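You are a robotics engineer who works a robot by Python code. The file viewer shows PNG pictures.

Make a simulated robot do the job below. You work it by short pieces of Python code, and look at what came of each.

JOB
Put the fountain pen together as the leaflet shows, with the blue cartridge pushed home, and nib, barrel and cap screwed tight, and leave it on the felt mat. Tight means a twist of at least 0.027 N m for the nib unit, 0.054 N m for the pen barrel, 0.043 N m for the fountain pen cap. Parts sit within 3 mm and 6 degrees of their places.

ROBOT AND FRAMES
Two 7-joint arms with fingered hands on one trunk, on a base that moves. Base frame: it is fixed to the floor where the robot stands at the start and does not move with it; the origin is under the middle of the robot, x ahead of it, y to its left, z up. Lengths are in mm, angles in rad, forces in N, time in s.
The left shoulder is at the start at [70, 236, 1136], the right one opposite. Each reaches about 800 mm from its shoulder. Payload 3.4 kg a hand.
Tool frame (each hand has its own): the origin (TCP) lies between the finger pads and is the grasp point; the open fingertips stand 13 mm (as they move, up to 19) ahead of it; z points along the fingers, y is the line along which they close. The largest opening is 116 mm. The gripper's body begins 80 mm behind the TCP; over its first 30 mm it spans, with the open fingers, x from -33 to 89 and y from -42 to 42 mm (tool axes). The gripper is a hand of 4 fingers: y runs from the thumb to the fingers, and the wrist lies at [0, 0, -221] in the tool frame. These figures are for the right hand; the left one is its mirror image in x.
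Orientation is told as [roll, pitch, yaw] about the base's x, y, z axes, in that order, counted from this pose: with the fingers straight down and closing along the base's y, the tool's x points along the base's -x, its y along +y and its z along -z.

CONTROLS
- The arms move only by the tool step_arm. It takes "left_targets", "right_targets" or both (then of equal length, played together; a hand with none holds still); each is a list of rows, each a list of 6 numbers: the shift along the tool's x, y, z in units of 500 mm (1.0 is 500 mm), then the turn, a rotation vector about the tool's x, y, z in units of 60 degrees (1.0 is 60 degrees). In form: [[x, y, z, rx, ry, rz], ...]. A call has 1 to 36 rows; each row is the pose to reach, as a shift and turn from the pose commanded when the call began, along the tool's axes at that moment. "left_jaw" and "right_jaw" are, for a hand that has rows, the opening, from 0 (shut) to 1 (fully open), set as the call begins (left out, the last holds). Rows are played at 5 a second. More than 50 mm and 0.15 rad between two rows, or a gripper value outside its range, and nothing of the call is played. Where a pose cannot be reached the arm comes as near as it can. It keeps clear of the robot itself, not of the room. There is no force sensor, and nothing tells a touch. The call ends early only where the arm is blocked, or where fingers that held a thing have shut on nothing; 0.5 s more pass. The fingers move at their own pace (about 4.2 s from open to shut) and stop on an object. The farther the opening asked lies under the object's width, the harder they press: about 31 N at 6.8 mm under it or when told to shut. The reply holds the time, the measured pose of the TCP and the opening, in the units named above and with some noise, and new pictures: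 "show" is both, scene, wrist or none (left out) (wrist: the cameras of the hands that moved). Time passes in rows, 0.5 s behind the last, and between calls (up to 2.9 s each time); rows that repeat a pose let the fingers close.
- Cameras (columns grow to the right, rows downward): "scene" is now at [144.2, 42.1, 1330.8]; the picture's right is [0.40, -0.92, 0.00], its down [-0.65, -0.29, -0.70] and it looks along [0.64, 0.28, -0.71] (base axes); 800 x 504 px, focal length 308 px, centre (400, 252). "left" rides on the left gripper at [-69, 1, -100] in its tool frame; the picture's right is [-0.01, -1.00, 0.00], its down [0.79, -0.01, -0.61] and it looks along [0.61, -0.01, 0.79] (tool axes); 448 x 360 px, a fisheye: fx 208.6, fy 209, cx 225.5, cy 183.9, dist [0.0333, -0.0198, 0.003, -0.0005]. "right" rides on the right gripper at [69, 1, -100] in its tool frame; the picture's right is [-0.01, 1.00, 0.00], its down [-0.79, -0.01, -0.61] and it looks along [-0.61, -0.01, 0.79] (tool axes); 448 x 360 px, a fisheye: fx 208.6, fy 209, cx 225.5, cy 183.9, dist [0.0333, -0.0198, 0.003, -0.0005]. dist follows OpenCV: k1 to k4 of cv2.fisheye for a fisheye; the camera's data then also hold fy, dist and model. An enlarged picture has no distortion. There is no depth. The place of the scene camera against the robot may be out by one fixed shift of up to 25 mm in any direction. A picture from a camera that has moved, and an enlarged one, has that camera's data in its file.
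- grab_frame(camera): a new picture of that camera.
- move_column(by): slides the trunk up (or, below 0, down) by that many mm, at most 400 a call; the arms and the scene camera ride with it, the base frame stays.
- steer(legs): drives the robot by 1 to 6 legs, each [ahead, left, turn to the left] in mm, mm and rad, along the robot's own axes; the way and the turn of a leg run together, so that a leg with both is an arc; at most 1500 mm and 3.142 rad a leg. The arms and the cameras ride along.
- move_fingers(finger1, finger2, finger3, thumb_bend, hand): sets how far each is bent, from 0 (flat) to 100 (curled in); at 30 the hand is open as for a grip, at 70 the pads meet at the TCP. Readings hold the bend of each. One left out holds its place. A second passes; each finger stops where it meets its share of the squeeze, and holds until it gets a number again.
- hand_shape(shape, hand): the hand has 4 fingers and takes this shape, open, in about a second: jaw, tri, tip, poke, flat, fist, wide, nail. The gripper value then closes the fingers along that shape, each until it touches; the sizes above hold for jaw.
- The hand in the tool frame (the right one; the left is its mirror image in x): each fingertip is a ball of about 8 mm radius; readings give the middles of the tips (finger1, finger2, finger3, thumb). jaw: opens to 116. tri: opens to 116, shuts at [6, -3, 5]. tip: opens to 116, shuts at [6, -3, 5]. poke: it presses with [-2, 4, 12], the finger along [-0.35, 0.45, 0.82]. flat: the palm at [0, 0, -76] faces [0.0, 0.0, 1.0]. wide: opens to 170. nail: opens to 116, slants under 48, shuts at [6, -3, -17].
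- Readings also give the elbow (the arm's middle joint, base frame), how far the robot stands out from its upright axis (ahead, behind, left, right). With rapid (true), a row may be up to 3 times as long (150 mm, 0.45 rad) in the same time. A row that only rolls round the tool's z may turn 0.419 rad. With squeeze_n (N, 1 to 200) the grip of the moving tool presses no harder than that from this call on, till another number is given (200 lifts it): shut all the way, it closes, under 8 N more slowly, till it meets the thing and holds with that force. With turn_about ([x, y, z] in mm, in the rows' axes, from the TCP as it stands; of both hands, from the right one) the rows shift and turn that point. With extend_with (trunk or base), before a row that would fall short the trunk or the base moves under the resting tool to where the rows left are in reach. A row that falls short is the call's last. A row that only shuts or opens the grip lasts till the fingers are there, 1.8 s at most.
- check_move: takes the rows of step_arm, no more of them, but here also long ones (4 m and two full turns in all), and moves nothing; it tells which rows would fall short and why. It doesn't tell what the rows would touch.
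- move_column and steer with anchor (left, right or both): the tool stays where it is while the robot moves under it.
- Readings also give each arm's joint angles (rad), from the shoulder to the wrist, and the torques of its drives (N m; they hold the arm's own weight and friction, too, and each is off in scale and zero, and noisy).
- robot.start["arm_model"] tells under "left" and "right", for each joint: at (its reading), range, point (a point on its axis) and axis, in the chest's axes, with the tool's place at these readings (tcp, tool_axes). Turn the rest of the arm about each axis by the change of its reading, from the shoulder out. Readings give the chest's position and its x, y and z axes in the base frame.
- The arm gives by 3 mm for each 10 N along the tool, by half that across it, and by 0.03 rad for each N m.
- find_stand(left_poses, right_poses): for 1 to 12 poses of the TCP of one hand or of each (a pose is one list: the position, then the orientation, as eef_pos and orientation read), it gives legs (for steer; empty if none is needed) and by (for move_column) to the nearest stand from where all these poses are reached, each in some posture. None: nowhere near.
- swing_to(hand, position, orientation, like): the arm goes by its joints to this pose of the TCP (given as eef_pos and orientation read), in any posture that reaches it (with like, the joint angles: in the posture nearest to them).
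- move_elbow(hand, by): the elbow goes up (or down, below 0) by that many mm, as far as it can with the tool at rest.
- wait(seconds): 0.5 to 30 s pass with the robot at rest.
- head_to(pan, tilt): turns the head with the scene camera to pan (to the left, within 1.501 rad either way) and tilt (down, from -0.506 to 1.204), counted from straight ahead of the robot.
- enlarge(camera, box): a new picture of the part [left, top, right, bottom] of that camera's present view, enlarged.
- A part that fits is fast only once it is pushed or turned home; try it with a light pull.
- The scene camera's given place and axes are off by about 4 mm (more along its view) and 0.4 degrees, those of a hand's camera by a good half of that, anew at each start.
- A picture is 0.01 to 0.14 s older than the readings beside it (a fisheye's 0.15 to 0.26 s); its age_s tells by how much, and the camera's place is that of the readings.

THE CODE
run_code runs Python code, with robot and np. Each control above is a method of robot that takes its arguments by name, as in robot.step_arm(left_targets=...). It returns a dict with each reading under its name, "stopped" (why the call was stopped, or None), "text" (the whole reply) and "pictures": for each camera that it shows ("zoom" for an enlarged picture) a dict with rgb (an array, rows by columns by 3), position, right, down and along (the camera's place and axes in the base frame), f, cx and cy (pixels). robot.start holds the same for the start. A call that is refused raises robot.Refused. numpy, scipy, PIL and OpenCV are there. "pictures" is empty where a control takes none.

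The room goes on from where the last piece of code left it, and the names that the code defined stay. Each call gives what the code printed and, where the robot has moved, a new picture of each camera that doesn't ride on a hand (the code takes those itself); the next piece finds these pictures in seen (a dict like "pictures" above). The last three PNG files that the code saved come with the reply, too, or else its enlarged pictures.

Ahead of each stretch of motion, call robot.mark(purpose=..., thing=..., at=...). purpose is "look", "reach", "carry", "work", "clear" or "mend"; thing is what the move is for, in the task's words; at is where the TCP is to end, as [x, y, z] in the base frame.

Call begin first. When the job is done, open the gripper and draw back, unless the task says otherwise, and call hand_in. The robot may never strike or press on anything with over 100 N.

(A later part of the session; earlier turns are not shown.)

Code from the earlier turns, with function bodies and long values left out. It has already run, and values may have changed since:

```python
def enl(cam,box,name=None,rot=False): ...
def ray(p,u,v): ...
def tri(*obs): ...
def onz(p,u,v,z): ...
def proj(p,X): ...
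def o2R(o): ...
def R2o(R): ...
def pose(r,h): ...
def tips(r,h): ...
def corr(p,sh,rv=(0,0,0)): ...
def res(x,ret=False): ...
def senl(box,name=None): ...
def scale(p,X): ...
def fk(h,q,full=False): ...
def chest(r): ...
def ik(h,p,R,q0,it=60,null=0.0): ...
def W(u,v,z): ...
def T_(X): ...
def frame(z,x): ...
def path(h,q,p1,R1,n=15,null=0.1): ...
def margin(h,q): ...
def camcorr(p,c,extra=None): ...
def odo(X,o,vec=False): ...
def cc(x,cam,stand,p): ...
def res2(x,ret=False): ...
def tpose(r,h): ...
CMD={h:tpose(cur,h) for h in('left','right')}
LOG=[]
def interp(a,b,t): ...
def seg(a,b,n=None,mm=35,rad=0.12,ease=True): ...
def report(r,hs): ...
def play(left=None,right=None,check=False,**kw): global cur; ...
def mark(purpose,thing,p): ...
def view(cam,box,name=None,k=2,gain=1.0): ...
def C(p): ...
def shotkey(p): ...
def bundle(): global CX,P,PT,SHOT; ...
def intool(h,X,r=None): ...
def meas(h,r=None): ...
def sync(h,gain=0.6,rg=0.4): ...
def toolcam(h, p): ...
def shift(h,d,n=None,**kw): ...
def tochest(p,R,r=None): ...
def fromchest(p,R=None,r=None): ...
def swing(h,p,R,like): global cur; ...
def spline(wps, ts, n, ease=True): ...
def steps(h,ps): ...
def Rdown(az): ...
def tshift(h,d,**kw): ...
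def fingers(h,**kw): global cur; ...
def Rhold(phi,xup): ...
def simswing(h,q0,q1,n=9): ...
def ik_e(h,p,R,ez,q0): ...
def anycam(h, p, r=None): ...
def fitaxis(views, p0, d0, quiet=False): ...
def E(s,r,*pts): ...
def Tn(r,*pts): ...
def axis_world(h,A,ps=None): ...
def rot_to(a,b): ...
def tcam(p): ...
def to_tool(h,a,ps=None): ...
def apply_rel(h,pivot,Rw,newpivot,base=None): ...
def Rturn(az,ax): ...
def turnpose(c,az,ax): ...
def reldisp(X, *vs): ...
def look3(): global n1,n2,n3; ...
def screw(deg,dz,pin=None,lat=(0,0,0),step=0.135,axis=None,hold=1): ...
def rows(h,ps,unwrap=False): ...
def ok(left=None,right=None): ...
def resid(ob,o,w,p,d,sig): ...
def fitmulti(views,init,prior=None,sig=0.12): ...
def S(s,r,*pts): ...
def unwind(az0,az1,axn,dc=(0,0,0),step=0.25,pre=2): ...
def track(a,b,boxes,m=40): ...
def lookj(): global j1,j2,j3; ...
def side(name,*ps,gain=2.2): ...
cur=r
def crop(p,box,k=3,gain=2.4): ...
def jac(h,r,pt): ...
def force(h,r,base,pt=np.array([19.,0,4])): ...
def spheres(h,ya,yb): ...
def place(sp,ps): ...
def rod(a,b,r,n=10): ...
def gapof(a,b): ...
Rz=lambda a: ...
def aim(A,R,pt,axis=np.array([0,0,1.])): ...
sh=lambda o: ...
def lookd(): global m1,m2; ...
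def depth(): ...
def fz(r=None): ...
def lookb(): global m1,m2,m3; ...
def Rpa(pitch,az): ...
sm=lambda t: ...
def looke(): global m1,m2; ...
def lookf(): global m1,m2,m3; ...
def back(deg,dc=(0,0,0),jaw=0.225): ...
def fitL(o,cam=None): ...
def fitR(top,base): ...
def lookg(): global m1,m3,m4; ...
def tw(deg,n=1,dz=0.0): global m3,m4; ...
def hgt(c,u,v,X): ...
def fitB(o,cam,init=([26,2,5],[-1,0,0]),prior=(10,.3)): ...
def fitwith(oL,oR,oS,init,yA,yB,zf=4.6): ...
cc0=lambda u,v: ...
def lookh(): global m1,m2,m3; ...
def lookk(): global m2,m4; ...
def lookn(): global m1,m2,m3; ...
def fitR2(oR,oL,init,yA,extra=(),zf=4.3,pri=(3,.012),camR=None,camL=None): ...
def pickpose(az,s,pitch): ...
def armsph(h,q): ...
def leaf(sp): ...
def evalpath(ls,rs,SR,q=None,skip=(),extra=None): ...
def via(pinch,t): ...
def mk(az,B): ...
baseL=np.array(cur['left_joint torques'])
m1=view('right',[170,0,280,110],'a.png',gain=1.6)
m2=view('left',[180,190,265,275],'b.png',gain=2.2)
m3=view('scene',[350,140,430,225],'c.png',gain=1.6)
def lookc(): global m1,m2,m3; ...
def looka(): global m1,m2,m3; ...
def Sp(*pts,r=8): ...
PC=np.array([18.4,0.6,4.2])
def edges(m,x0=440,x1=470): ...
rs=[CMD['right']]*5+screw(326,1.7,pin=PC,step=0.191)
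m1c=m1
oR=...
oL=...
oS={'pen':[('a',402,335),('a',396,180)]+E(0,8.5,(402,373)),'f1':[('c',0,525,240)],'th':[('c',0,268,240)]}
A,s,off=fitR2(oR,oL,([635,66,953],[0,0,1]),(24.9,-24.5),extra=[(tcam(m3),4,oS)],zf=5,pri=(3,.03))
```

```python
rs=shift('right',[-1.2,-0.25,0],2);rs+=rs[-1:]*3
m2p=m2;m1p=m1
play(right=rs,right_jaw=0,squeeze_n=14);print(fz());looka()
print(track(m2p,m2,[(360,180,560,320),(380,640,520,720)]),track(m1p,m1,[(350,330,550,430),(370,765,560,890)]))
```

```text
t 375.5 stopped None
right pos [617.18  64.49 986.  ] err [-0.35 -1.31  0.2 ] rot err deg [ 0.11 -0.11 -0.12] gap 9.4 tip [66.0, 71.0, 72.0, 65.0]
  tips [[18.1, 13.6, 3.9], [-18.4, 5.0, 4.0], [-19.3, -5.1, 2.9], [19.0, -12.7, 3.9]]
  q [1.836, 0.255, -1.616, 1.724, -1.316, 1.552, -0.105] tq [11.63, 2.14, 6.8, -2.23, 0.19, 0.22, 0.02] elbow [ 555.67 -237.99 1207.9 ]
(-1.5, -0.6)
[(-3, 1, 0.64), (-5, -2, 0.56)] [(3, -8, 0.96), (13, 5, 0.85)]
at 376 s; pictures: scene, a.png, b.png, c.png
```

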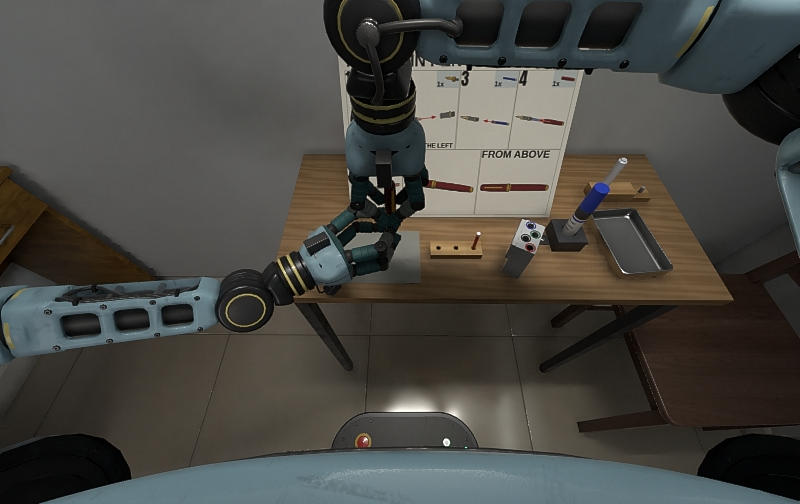

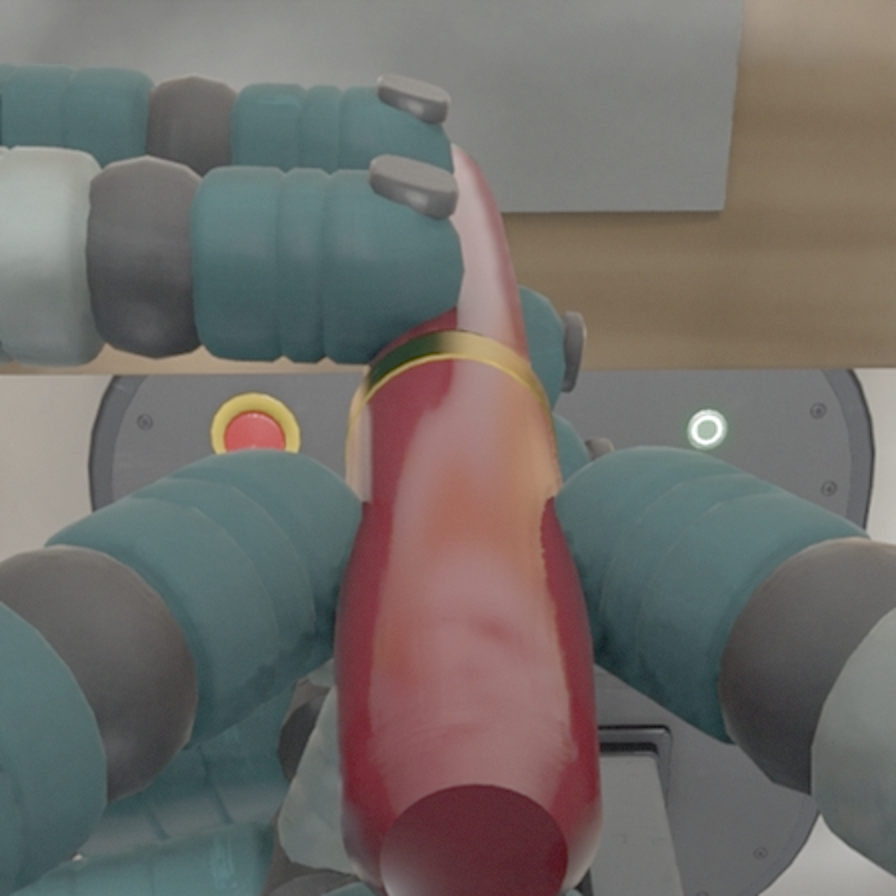

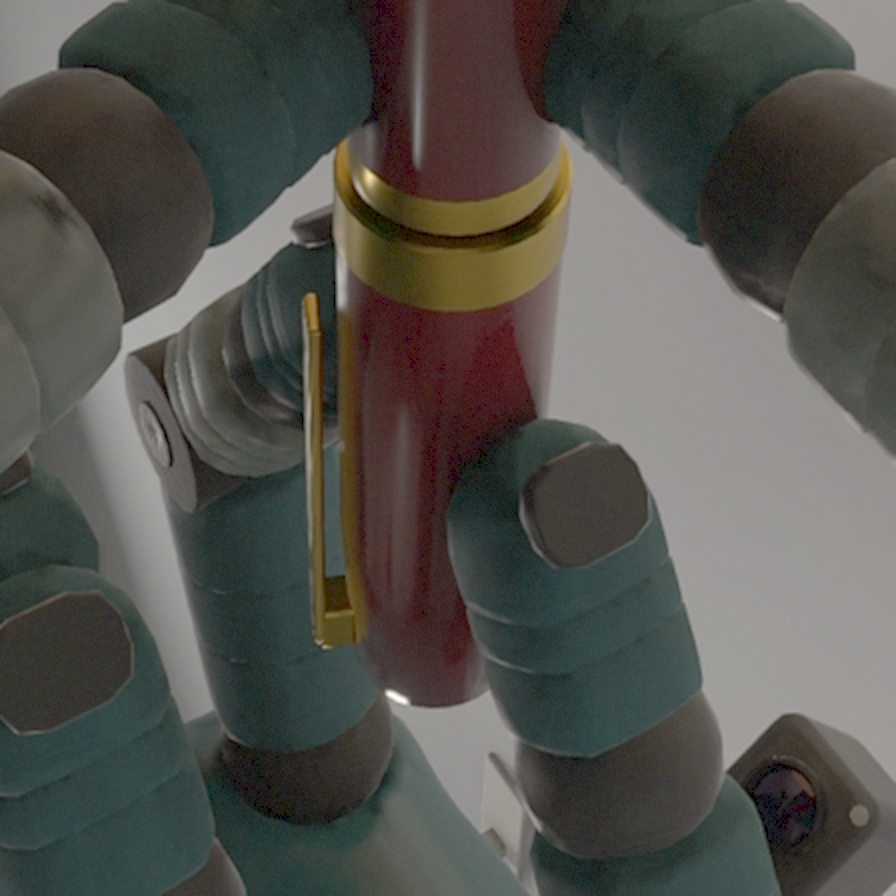

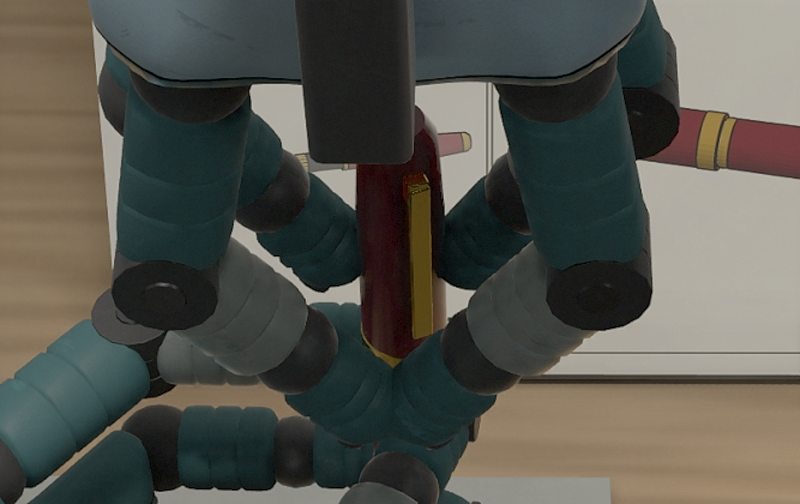

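```python
PC2=np.array([17.9,1.1,4.2]);ax2=np.array([0.01,0,1]);ax2/=np.linalg.norm(ax2)
rs=screw(85,0.45,pin=PC2,lat=(0.2,0.4,0),step=0.15,axis=ax2,hold=0)
mark('work','fountain pen cap',rs[-1][0])
assert ok(right=rs)
m2p=m2;m1p=m1
play(right=rs,right_jaw=0,squeeze_n=24,rapid=True);print(fz());looka();print(edges(m2),cur['left_joint torques'],cur['left_fingertips'])
print(track(m2p,m2,[(360,180,560,320),(380,640,520,720)]),track(m1p,m1,[(350,320,550,420),(380,775,570,890)]))
```

```text
t 378.2 stopped None
right pos [633.94  82.45 985.1 ] err [-1.27 -0.62 -0.08] rot err deg [-0.36 -0.37  0.07] gap 8.8 tip [66.0, 72.0, 71.0, 66.0]
  tips [[18.1, 13.6, 3.9], [-19.5, 5.0, 2.6], [-19.3, -5.1, 2.9], [18.0, -12.3, 3.3]]
  q [1.936, 0.154, -1.733, 1.581, -1.211, 1.484, 1.293] tq [11.67, 3.04, 6.81, -2.76, -0.12, -0.33, 0.04] elbow [ 549.41 -210.74 1228.3 ]
(-0.2, -1.3)
[(204.0, 1), (237.2, -1), (247.4, 1), (310.5, -1)] [8.99, 2.24, 6.21, 3.91, -0.39, 0.54, -0.11] [[-19.1, 12.1, 3.6], [19.1, 13.6, 4.2], [19.4, -10.7, 4.2], [-18.8, -12.5, 4.2]]
[(5, 1, 0.56), (40, 29, 0.28)] [(-16, 13, 0.24), (-3, 6, 0.4)]
at 378 s; pictures: scene, a.png, b.png, c.png
```

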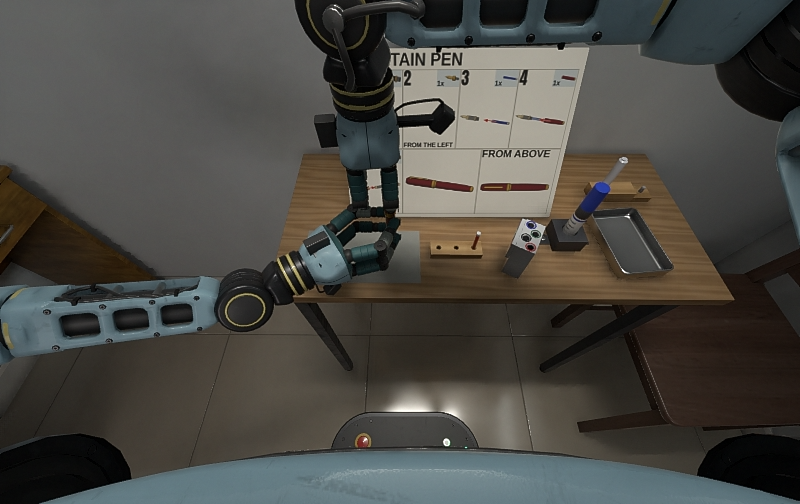

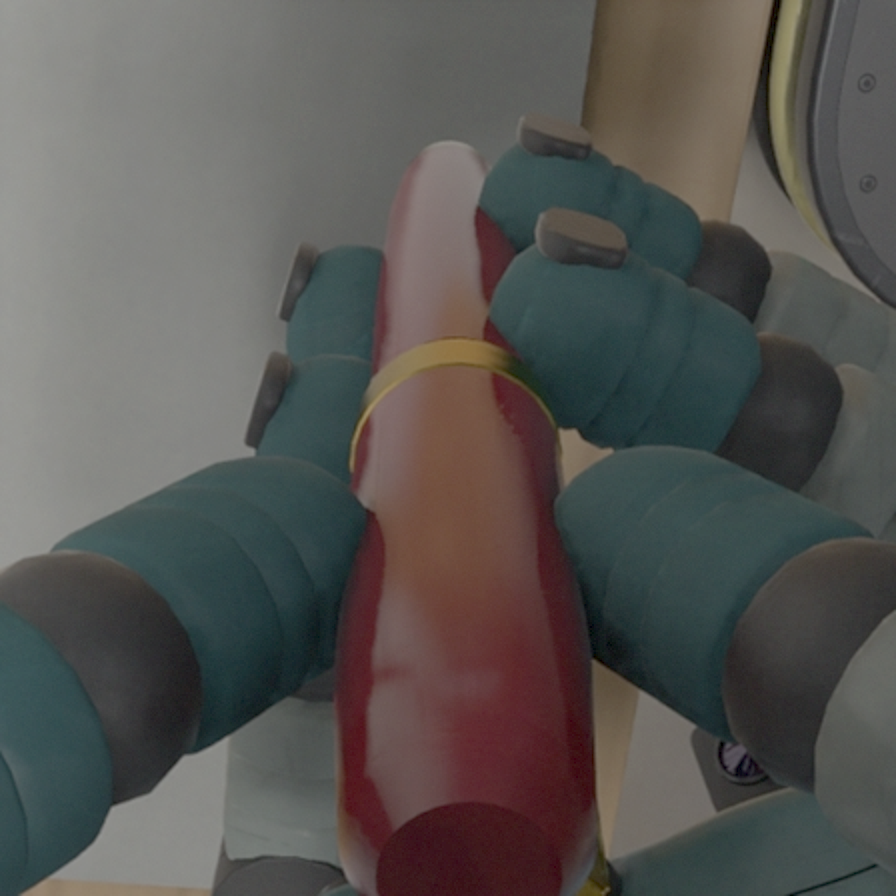

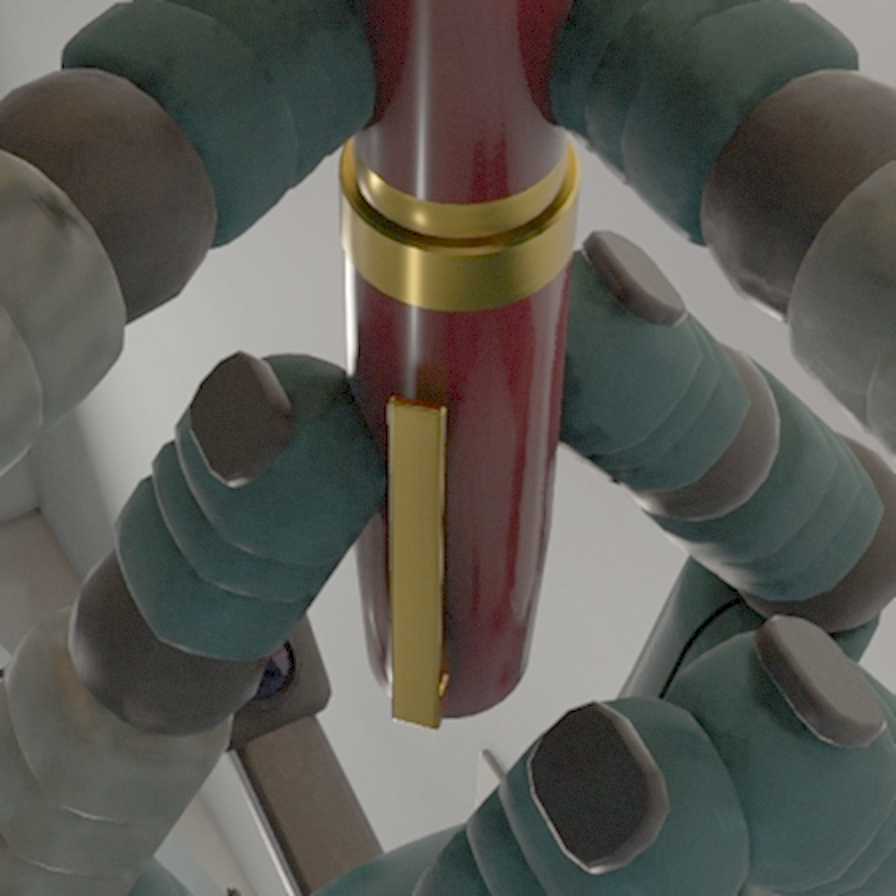

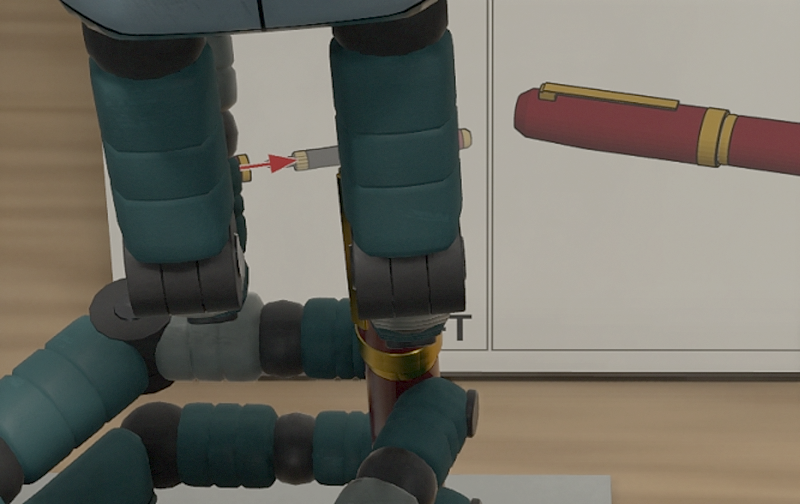

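```python
m2p=m2;m1p=m1
rs=shift('right',[0,0,4.0],2)
mark('work','fountain pen cap',rs[-1][0])
play(right=rs);print(fz());looka();print(edges(m2),cur['left_joint torques'],baseL,tpose(cur,'left')[0])
print(track(m2p,m2,[(360,180,560,320),(380,380,460,440),(180,340,330,500)]),track(m1p,m1,[(350,325,560,430),(380,790,570,890)]))
```

```text
t 379.2 stopped None
right pos [634.82  81.84 986.6 ] err [-0.38 -1.23 -2.58] rot err deg [-0.24 -0.48  0.13] gap 9.2 tip [66.0, 72.0, 72.0, 66.0]
  tips [[18.1, 13.6, 3.9], [-19.5, 5.0, 2.6], [-19.3, -5.1, 2.9], [19.2, -11.5, 2.8]]
  q [1.939, 0.159, -1.73, 1.585, -1.21, 1.485, 1.292] tq [12.63, 3.74, 7.75, -3.42, -0.05, 0.17, 0.11] elbow [ 550.75 -209.81 1227.9 ]
(-4.7, -5.1)
[(205.2, 1), (238.4, -1), (248.5, 1), (310.7, -1)] [6.7, 2.6, 4.14, 2.07, 0.02, 0.03, -0.07] [ 9.67  2.78  6.29  3.6  -0.36  0.62 -0.04] [631.76  66.43 927.  ]
[(-4, 1, 0.96), (-4, 0, 0.93), (2, -1, 0.88)] [(1, 3, 0.98), (0, -7, 0.84)]
at 379 s; pictures: scene, a.png, b.png, c.png
```

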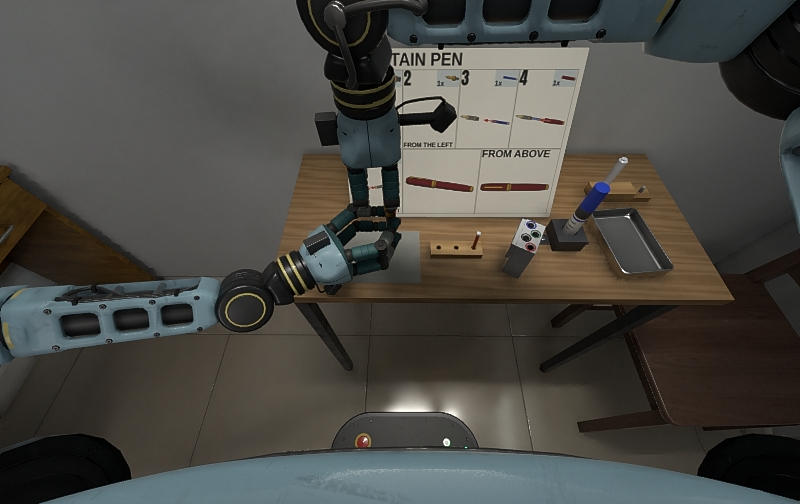

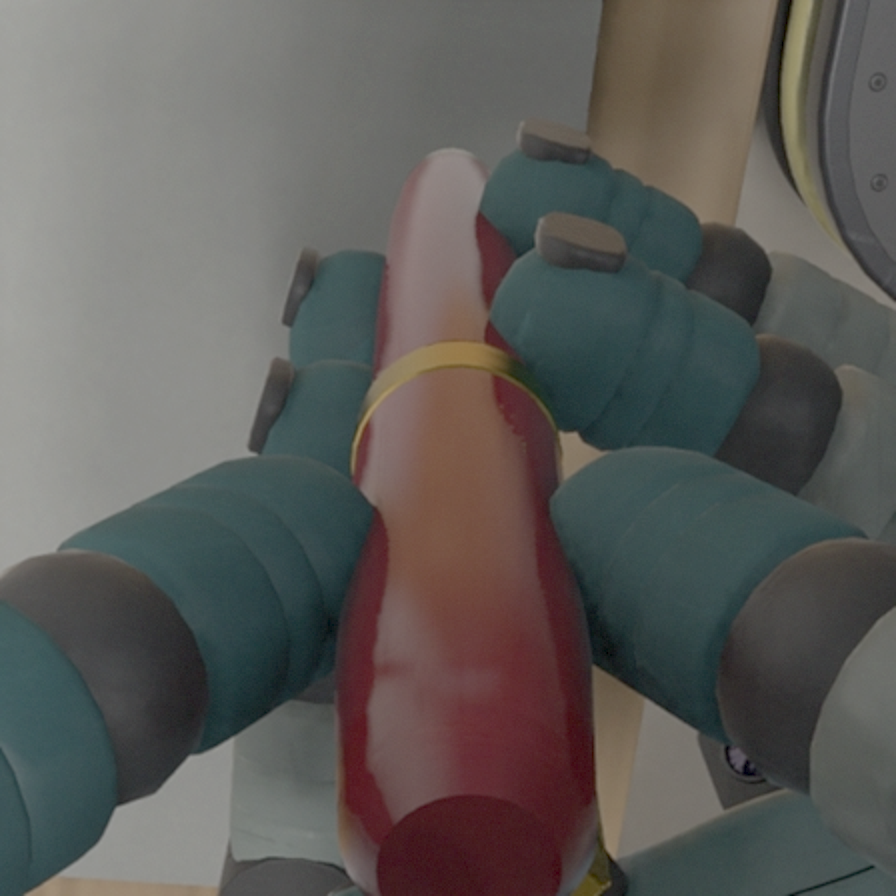

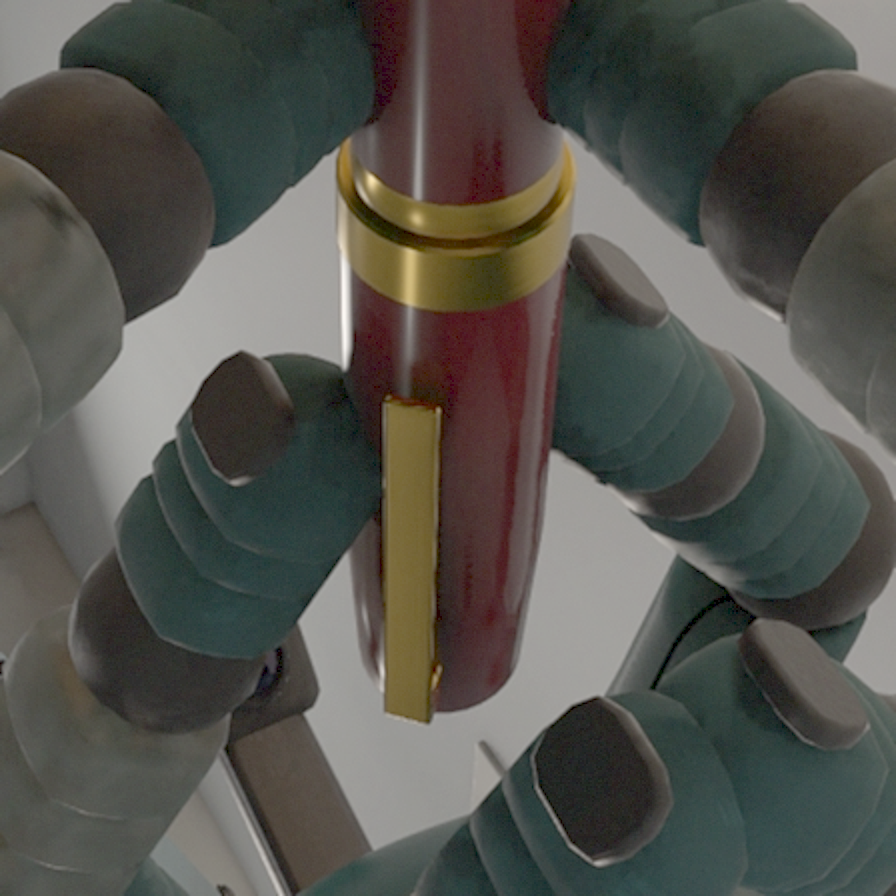

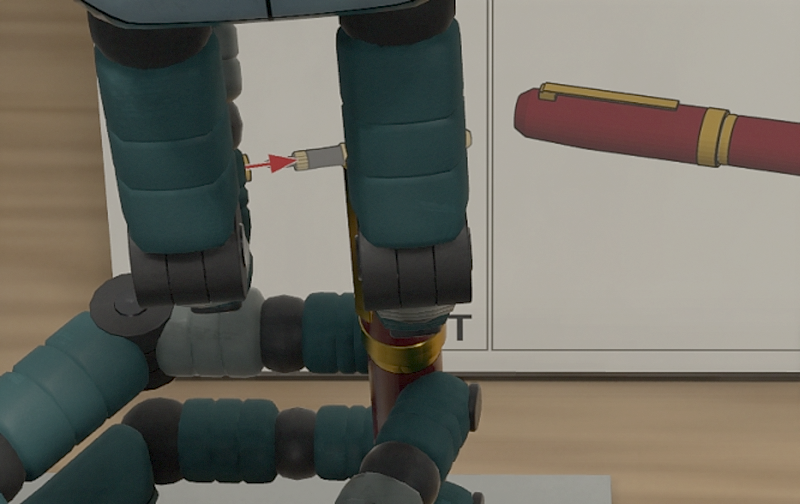

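```python
m2q=m2;m1q=m1
rs=shift('right',[0,0,3.2],2)
mark('work','fountain pen cap',rs[-1][0])
play(right=rs);print(fz());looka();print(edges(m2),cur['left_joint torques'],baseL,tpose(cur,'left')[0])
print(track(m2q,m2,[(360,180,560,320),(380,380,460,440),(180,340,330,500)]),track(m1q,m1,[(350,325,560,430),(380,790,570,890)]))
```

```text
t 380.0 stopped None
right pos [633.89  82.25 990.1 ] err [-1.31 -0.81 -2.28] rot err deg [-0.02 -0.29  0.19] gap 9.2 tip [66.0, 72.0, 72.0, 66.0]
  tips [[18.1, 13.6, 3.9], [-19.5, 5.0, 2.6], [-19.3, -5.1, 2.9], [19.2, -11.5, 2.8]]
  q [1.941, 0.159, -1.724, 1.585, -1.206, 1.489, 1.29] tq [14.58, 3.86, 8.77, -3.95, 0.1, 0.17, 0.12] elbow [ 548.96 -209.1  1228.7 ]
(-8.4, -9.4)
[(209.7, 1), (243.0, -1), (253.7, 1), (316.1, -1)] [5.72, 3.74, 2.19, 0.88, 0.16, -0.53, 0.01] [ 9.67  2.78  6.29  3.6  -0.36  0.62 -0.04] [632.74  66.22 927.2 ]
[(0, 5, 0.96), (-1, 6, 0.93), (0, 14, 0.89)] [(-3, -8, 0.98), (3, -2, 0.87)]
at 380 s; pictures: scene, a.png, b.png, c.png
```

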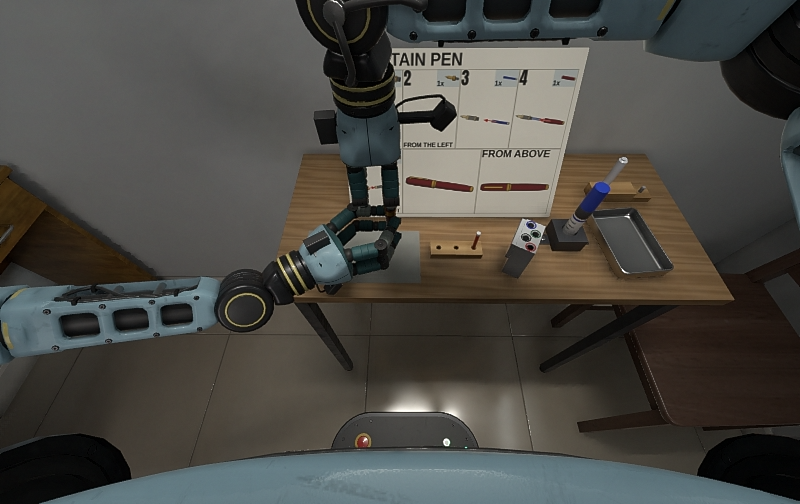

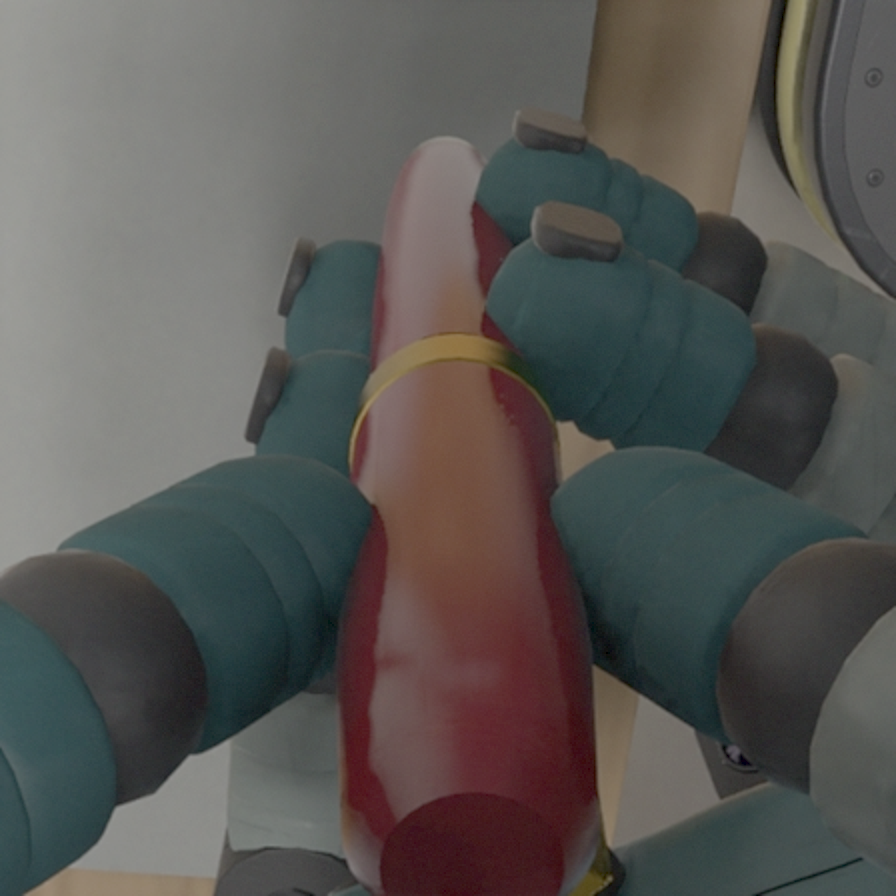

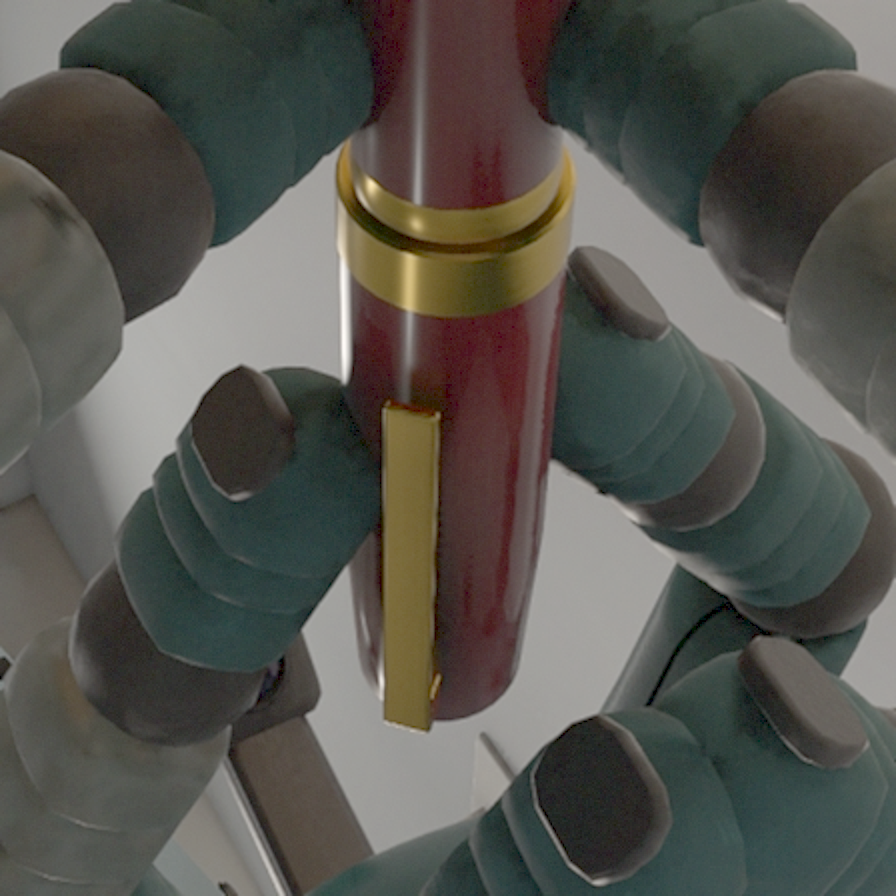

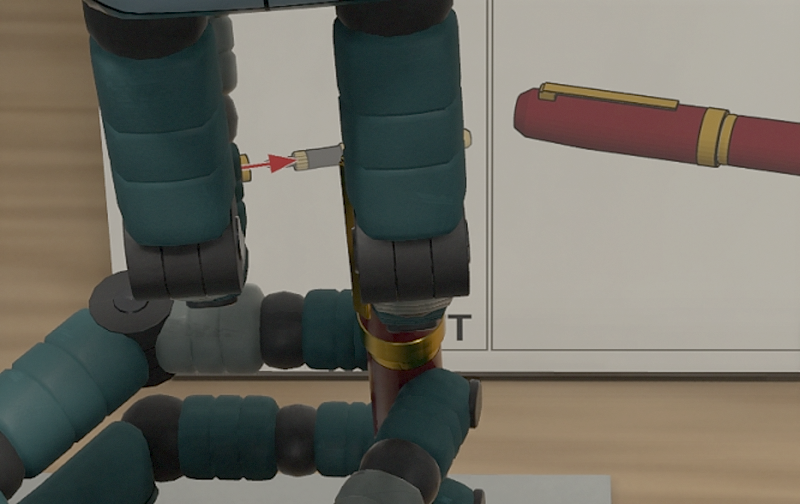

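```python
oR={'pen':[('c',62,470,870),('a',465,620)]+E(0,8.5,(453,333))+E(6,8.5,(454,360)),'f1':Sp((560,480),(600,454),(655,448)),'th':Sp((360,492),(320,464),(265,457))}
oL={'pen':E(0,8.5,(336,180),(576,180),(455,253.7))+E(6,8.5,(455,316))+[('a',447,600)],'f1':Sp((300,367),(340,380),(378,520)),'th':Sp((553,460),(580,478))}
A,s,off=fitR2(oR,oL,([635,66,955],[0,0,1]),(13.6,-11.7),zf=3.9,pri=(3,.03))
print(A,tpose(cur,'right')[1]@off,tpose(cur,'right')[1]@A[1])
# 3-D force on the left hand from its torques
def f3(r):
    J=jac('left',r,np.array([60.,0,4]))/1000;sg_=np.array([.45,.4,.35,.35,.08,.08,.035])
    b=np.array([9.4,2.6,6.2,3.5,-0.34,0.66,-0.05]);a=np.array(r['left_joint torques'])-b
    return np.linalg.lstsq(J/sg_[:,None],a/sg_,rcond=None)[0]
for r in LOG[-12:]: print(r['clock'],f3(r))
```

```text
cost 6.6 n 43 shifts [ 0.62 -0.13 -0.06 -1.04  0.45  0.57] worst [21 19 22] [3.03 1.69 1.54]
pinch s 29.5 offset [-2.09  0.23  0.02] mid [18.66  1.12  3.89] dir [-0.01 -0.01 -1.  ]
(array([16.83,  1.55, 33.37]), array([-0.01, -0.01, -1.  ])) [-0.41  2.06 -0.04] [0.01 0.02 1.  ]
333.8 [ 1.39 -2.64  3.19]
342.1 [ 0.4  -0.56  0.04]
345.2 [-0.06 -0.82  0.33]
349.5 [-1.74 -0.9  -0.14]
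352.9 [-0.72  1.   -0.06]
359.7 [ 0.39 -0.72  0.09]
368.7 [ 1.96 -0.82 -0.13]
373.0 [ 0.2  -0.44  0.01]
375.5 [ 1.38  0.37 -1.52]
378.2 [-0.43 -0.75 -0.05]
379.2 [-0.68  1.26 -4.49]
380.0 [-1.87  3.67 -8.38]
at 380 s; pictures: none, as the robot has not moved
```

```python
p,R=CMD['right'];c=p+R@PC;Rn=Rz(np.radians(14))@R
tg=(c+np.array([-0.3,1.2,-11.])-Rn@PC,Rn)
mark('work','fountain pen cap',tg[0])
rs=[(p+[0,0,-3],R),(p+[0,0,-6.5],R)];rs+=seg(rs[-1],tg,3)+[tg]
play(right=rs,right_jaw=0.22);print(fz(),f3(cur));looka();print(edges(m2))
```

```text
t 381.8 stopped None
right pos [629.3   82.37 983.  ] err [-1.17 -1.12  1.62] rot err deg [-0.14 -0.11 -0.01] gap 25.0 tip [61.0, 61.0, 62.0, 62.0]
  tips [[19.5, 21.4, 5.1], [-19.3, 20.6, 5.8], [-18.7, -19.9, 4.7], [18.3, -20.7, 5.0]]
  q [1.913, 0.161, -1.712, 1.604, -1.237, 1.494, 1.072] tq [11.26, 2.05, 5.93, -2.79, -0.15, 0.01, 0.06] elbow [ 550.27 -211.04 1221.3 ]
(-0.2, 0.7) [ 0.27 -0.57 -0.  ]
[(201.5, 1), (234.5, -1), (244.3, 1), (307.1, -1)]
at 382 s; pictures: scene, a.png, b.png, c.png
```

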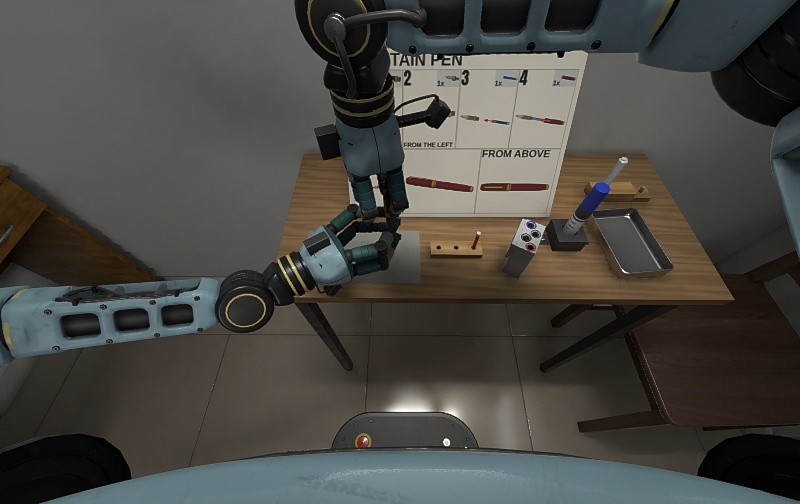

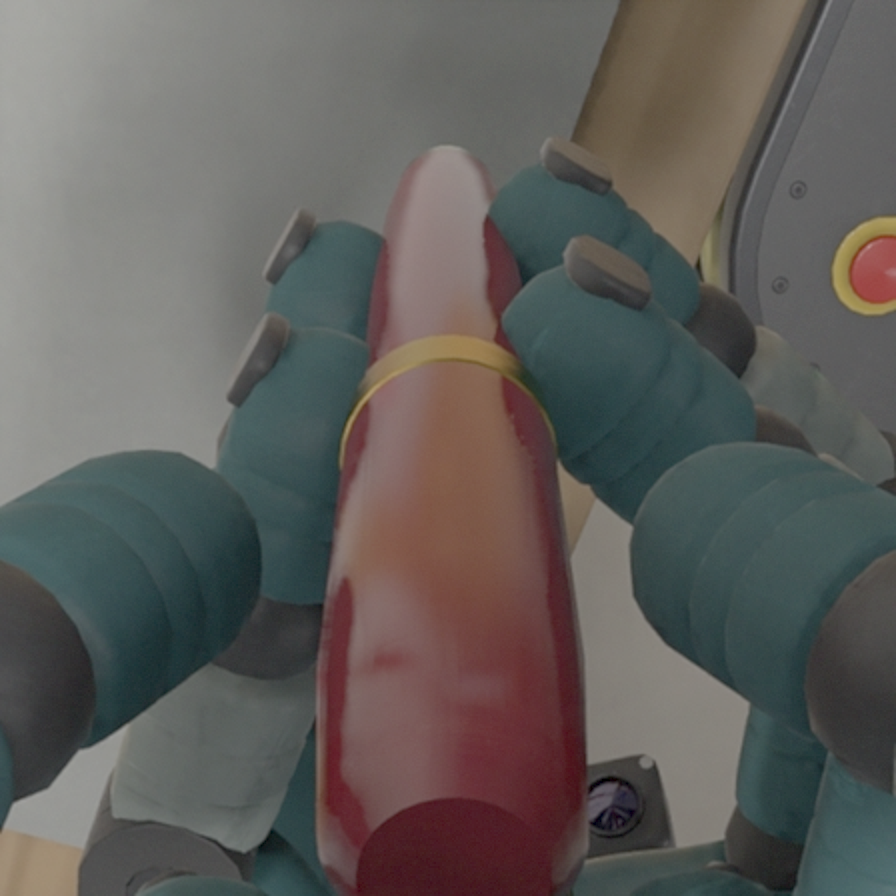

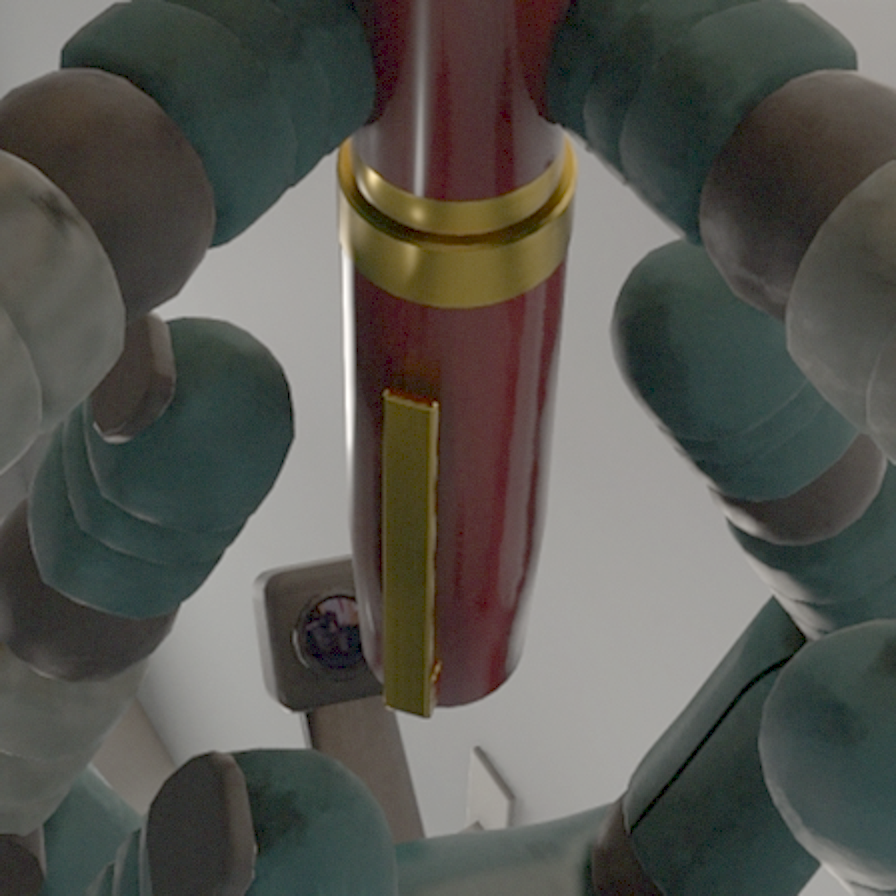

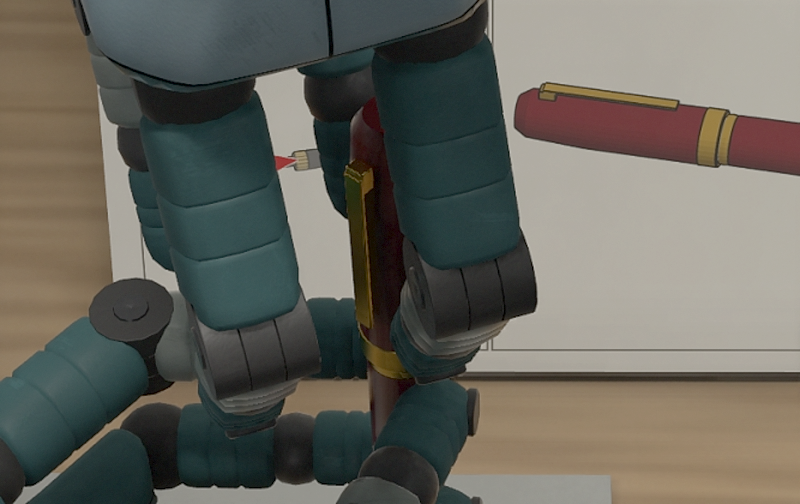

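```python
oR={'pen':[('c',62,452,877),('a',448,620)]+E(0,8.5,(447,335))+E(6,8.5,(448,360)),'f1':Sp((630,560),(662,476),(750,443)),'th':Sp((261,565),(225,480),(140,450))}
oL={'pen':E(0,8.5,(338,172),(577,172),(456,244.3))+E(6,8.5,(456,307))+[('a',449.5,520)],'f1':Sp((294,420),(268,350),(205,317),(272,475)),'th':Sp((611,325),(635,268),(675,241),(625,375))}
A,s,off=fitR2(oR,oL,([635,66,953],[0,0,1]),(20.9,-20.5),zf=5,pri=(3,.03))
print(A,tpose(cur,'right')[1]@off,tpose(cur,'right')[1]@A[1])
```

```text
cost 4.9 n 46 shifts [ 0.18 -0.18 -0.07 -0.78  0.16  1.49] worst [20 36 24] [1.43 1.19 1.08]
pinch s 23.7 offset [-0.02  0.37 -0.  ] mid [18.61  0.3   4.99] dir [ 0.02 -0.01 -1.  ]
(array([18.16,  0.9 , 28.72]), array([ 0.02, -0.01, -1.  ])) [-0.36 -0.1   0.01] [0.02 0.   1.  ]
at 382 s; pictures: none, as the robot has not moved
```

```python
m2p=m2;m1p=m1
play(right=[CMD['right']],right_jaw=0,squeeze_n=14)
m1=view('right',[175,80,280,185]);tr=track(m1p,m1,[(380,325,520,390),(360,785,550,890)]);print(tr)
if max(abs(t[1]) for t in tr)<12:
    rs=[CMD['right']]*2+screw(21,0,pin=np.array([18.4,0.9,4.2]),step=0.13,axis=ax2,hold=0)
    mark('work','fountain pen cap',rs[-1][0])
    play(right=rs,right_jaw=0,squeeze_n=31)
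print(fz(),f3(cur));looka();print(edges(m2),cur['left_fingertips'])
print(track(m2p,m2,[(360,180,560,320),(375,375,455,440)]),track(m1p,m1,[(380,325,520,390),(360,785,550,890)]))
```

```text
t 383.4 stopped None
right pos [630.68  82.57 981.9 ] err [ 0.21 -0.92  0.52] rot err deg [-0.17  0.   -0.01] gap 10.9 tip [66.0, 71.0, 72.0, 65.0]
  tips [[19.9, 14.3, 4.8], [-19.3, 4.8, 3.2], [-18.4, -5.2, 2.5], [18.1, -13.0, 2.9]]
  q [1.911, 0.162, -1.714, 1.604, -1.237, 1.492, 1.073] tq [11.93, 3.38, 6.85, -3.2, -0.07, 0.14, 0.03] elbow [ 550.27 -211.04 1221.3 ]
[(3, 5, 0.99), (7, 6, 0.47)]
t 385.0 stopped None
right pos [636.05  82.28 982.2 ] err [-1.12 -1.88  0.89] rot err deg [-0.08 -0.14  0.48] gap 10.4 tip [66.0, 72.0, 72.0, 65.0]
  tips [[19.9, 14.3, 4.8], [-19.3, 4.8, 3.2], [-18.4, -5.2, 2.5], [17.8, -11.4, 3.5]]
  q [1.929, 0.147, -1.742, 1.567, -1.21, 1.478, 1.401] tq [12.32, 2.8, 7.02, -3.12, -0.22, -0.15, 0.13] elbow [ 550.78 -206.03 1226.3 ]
(-1.6, -2.7) [ 0.17 -1.32 -1.31]
[(204.4, 1), (237.2, -1), (247.4, 1), (310.8, -1)] [[-19.1, 12.1, 3.6], [19.1, 13.6, 4.2], [19.4, -10.7, 4.2], [-18.9, -12.1, 3.6]]
[(6, 3, 0.71), (15, 7, 0.69)] [(-12, -4, 0.65), (-13, -40, 0.29)]
at 385 s; pictures: scene, a.png, b.png, c.png
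```

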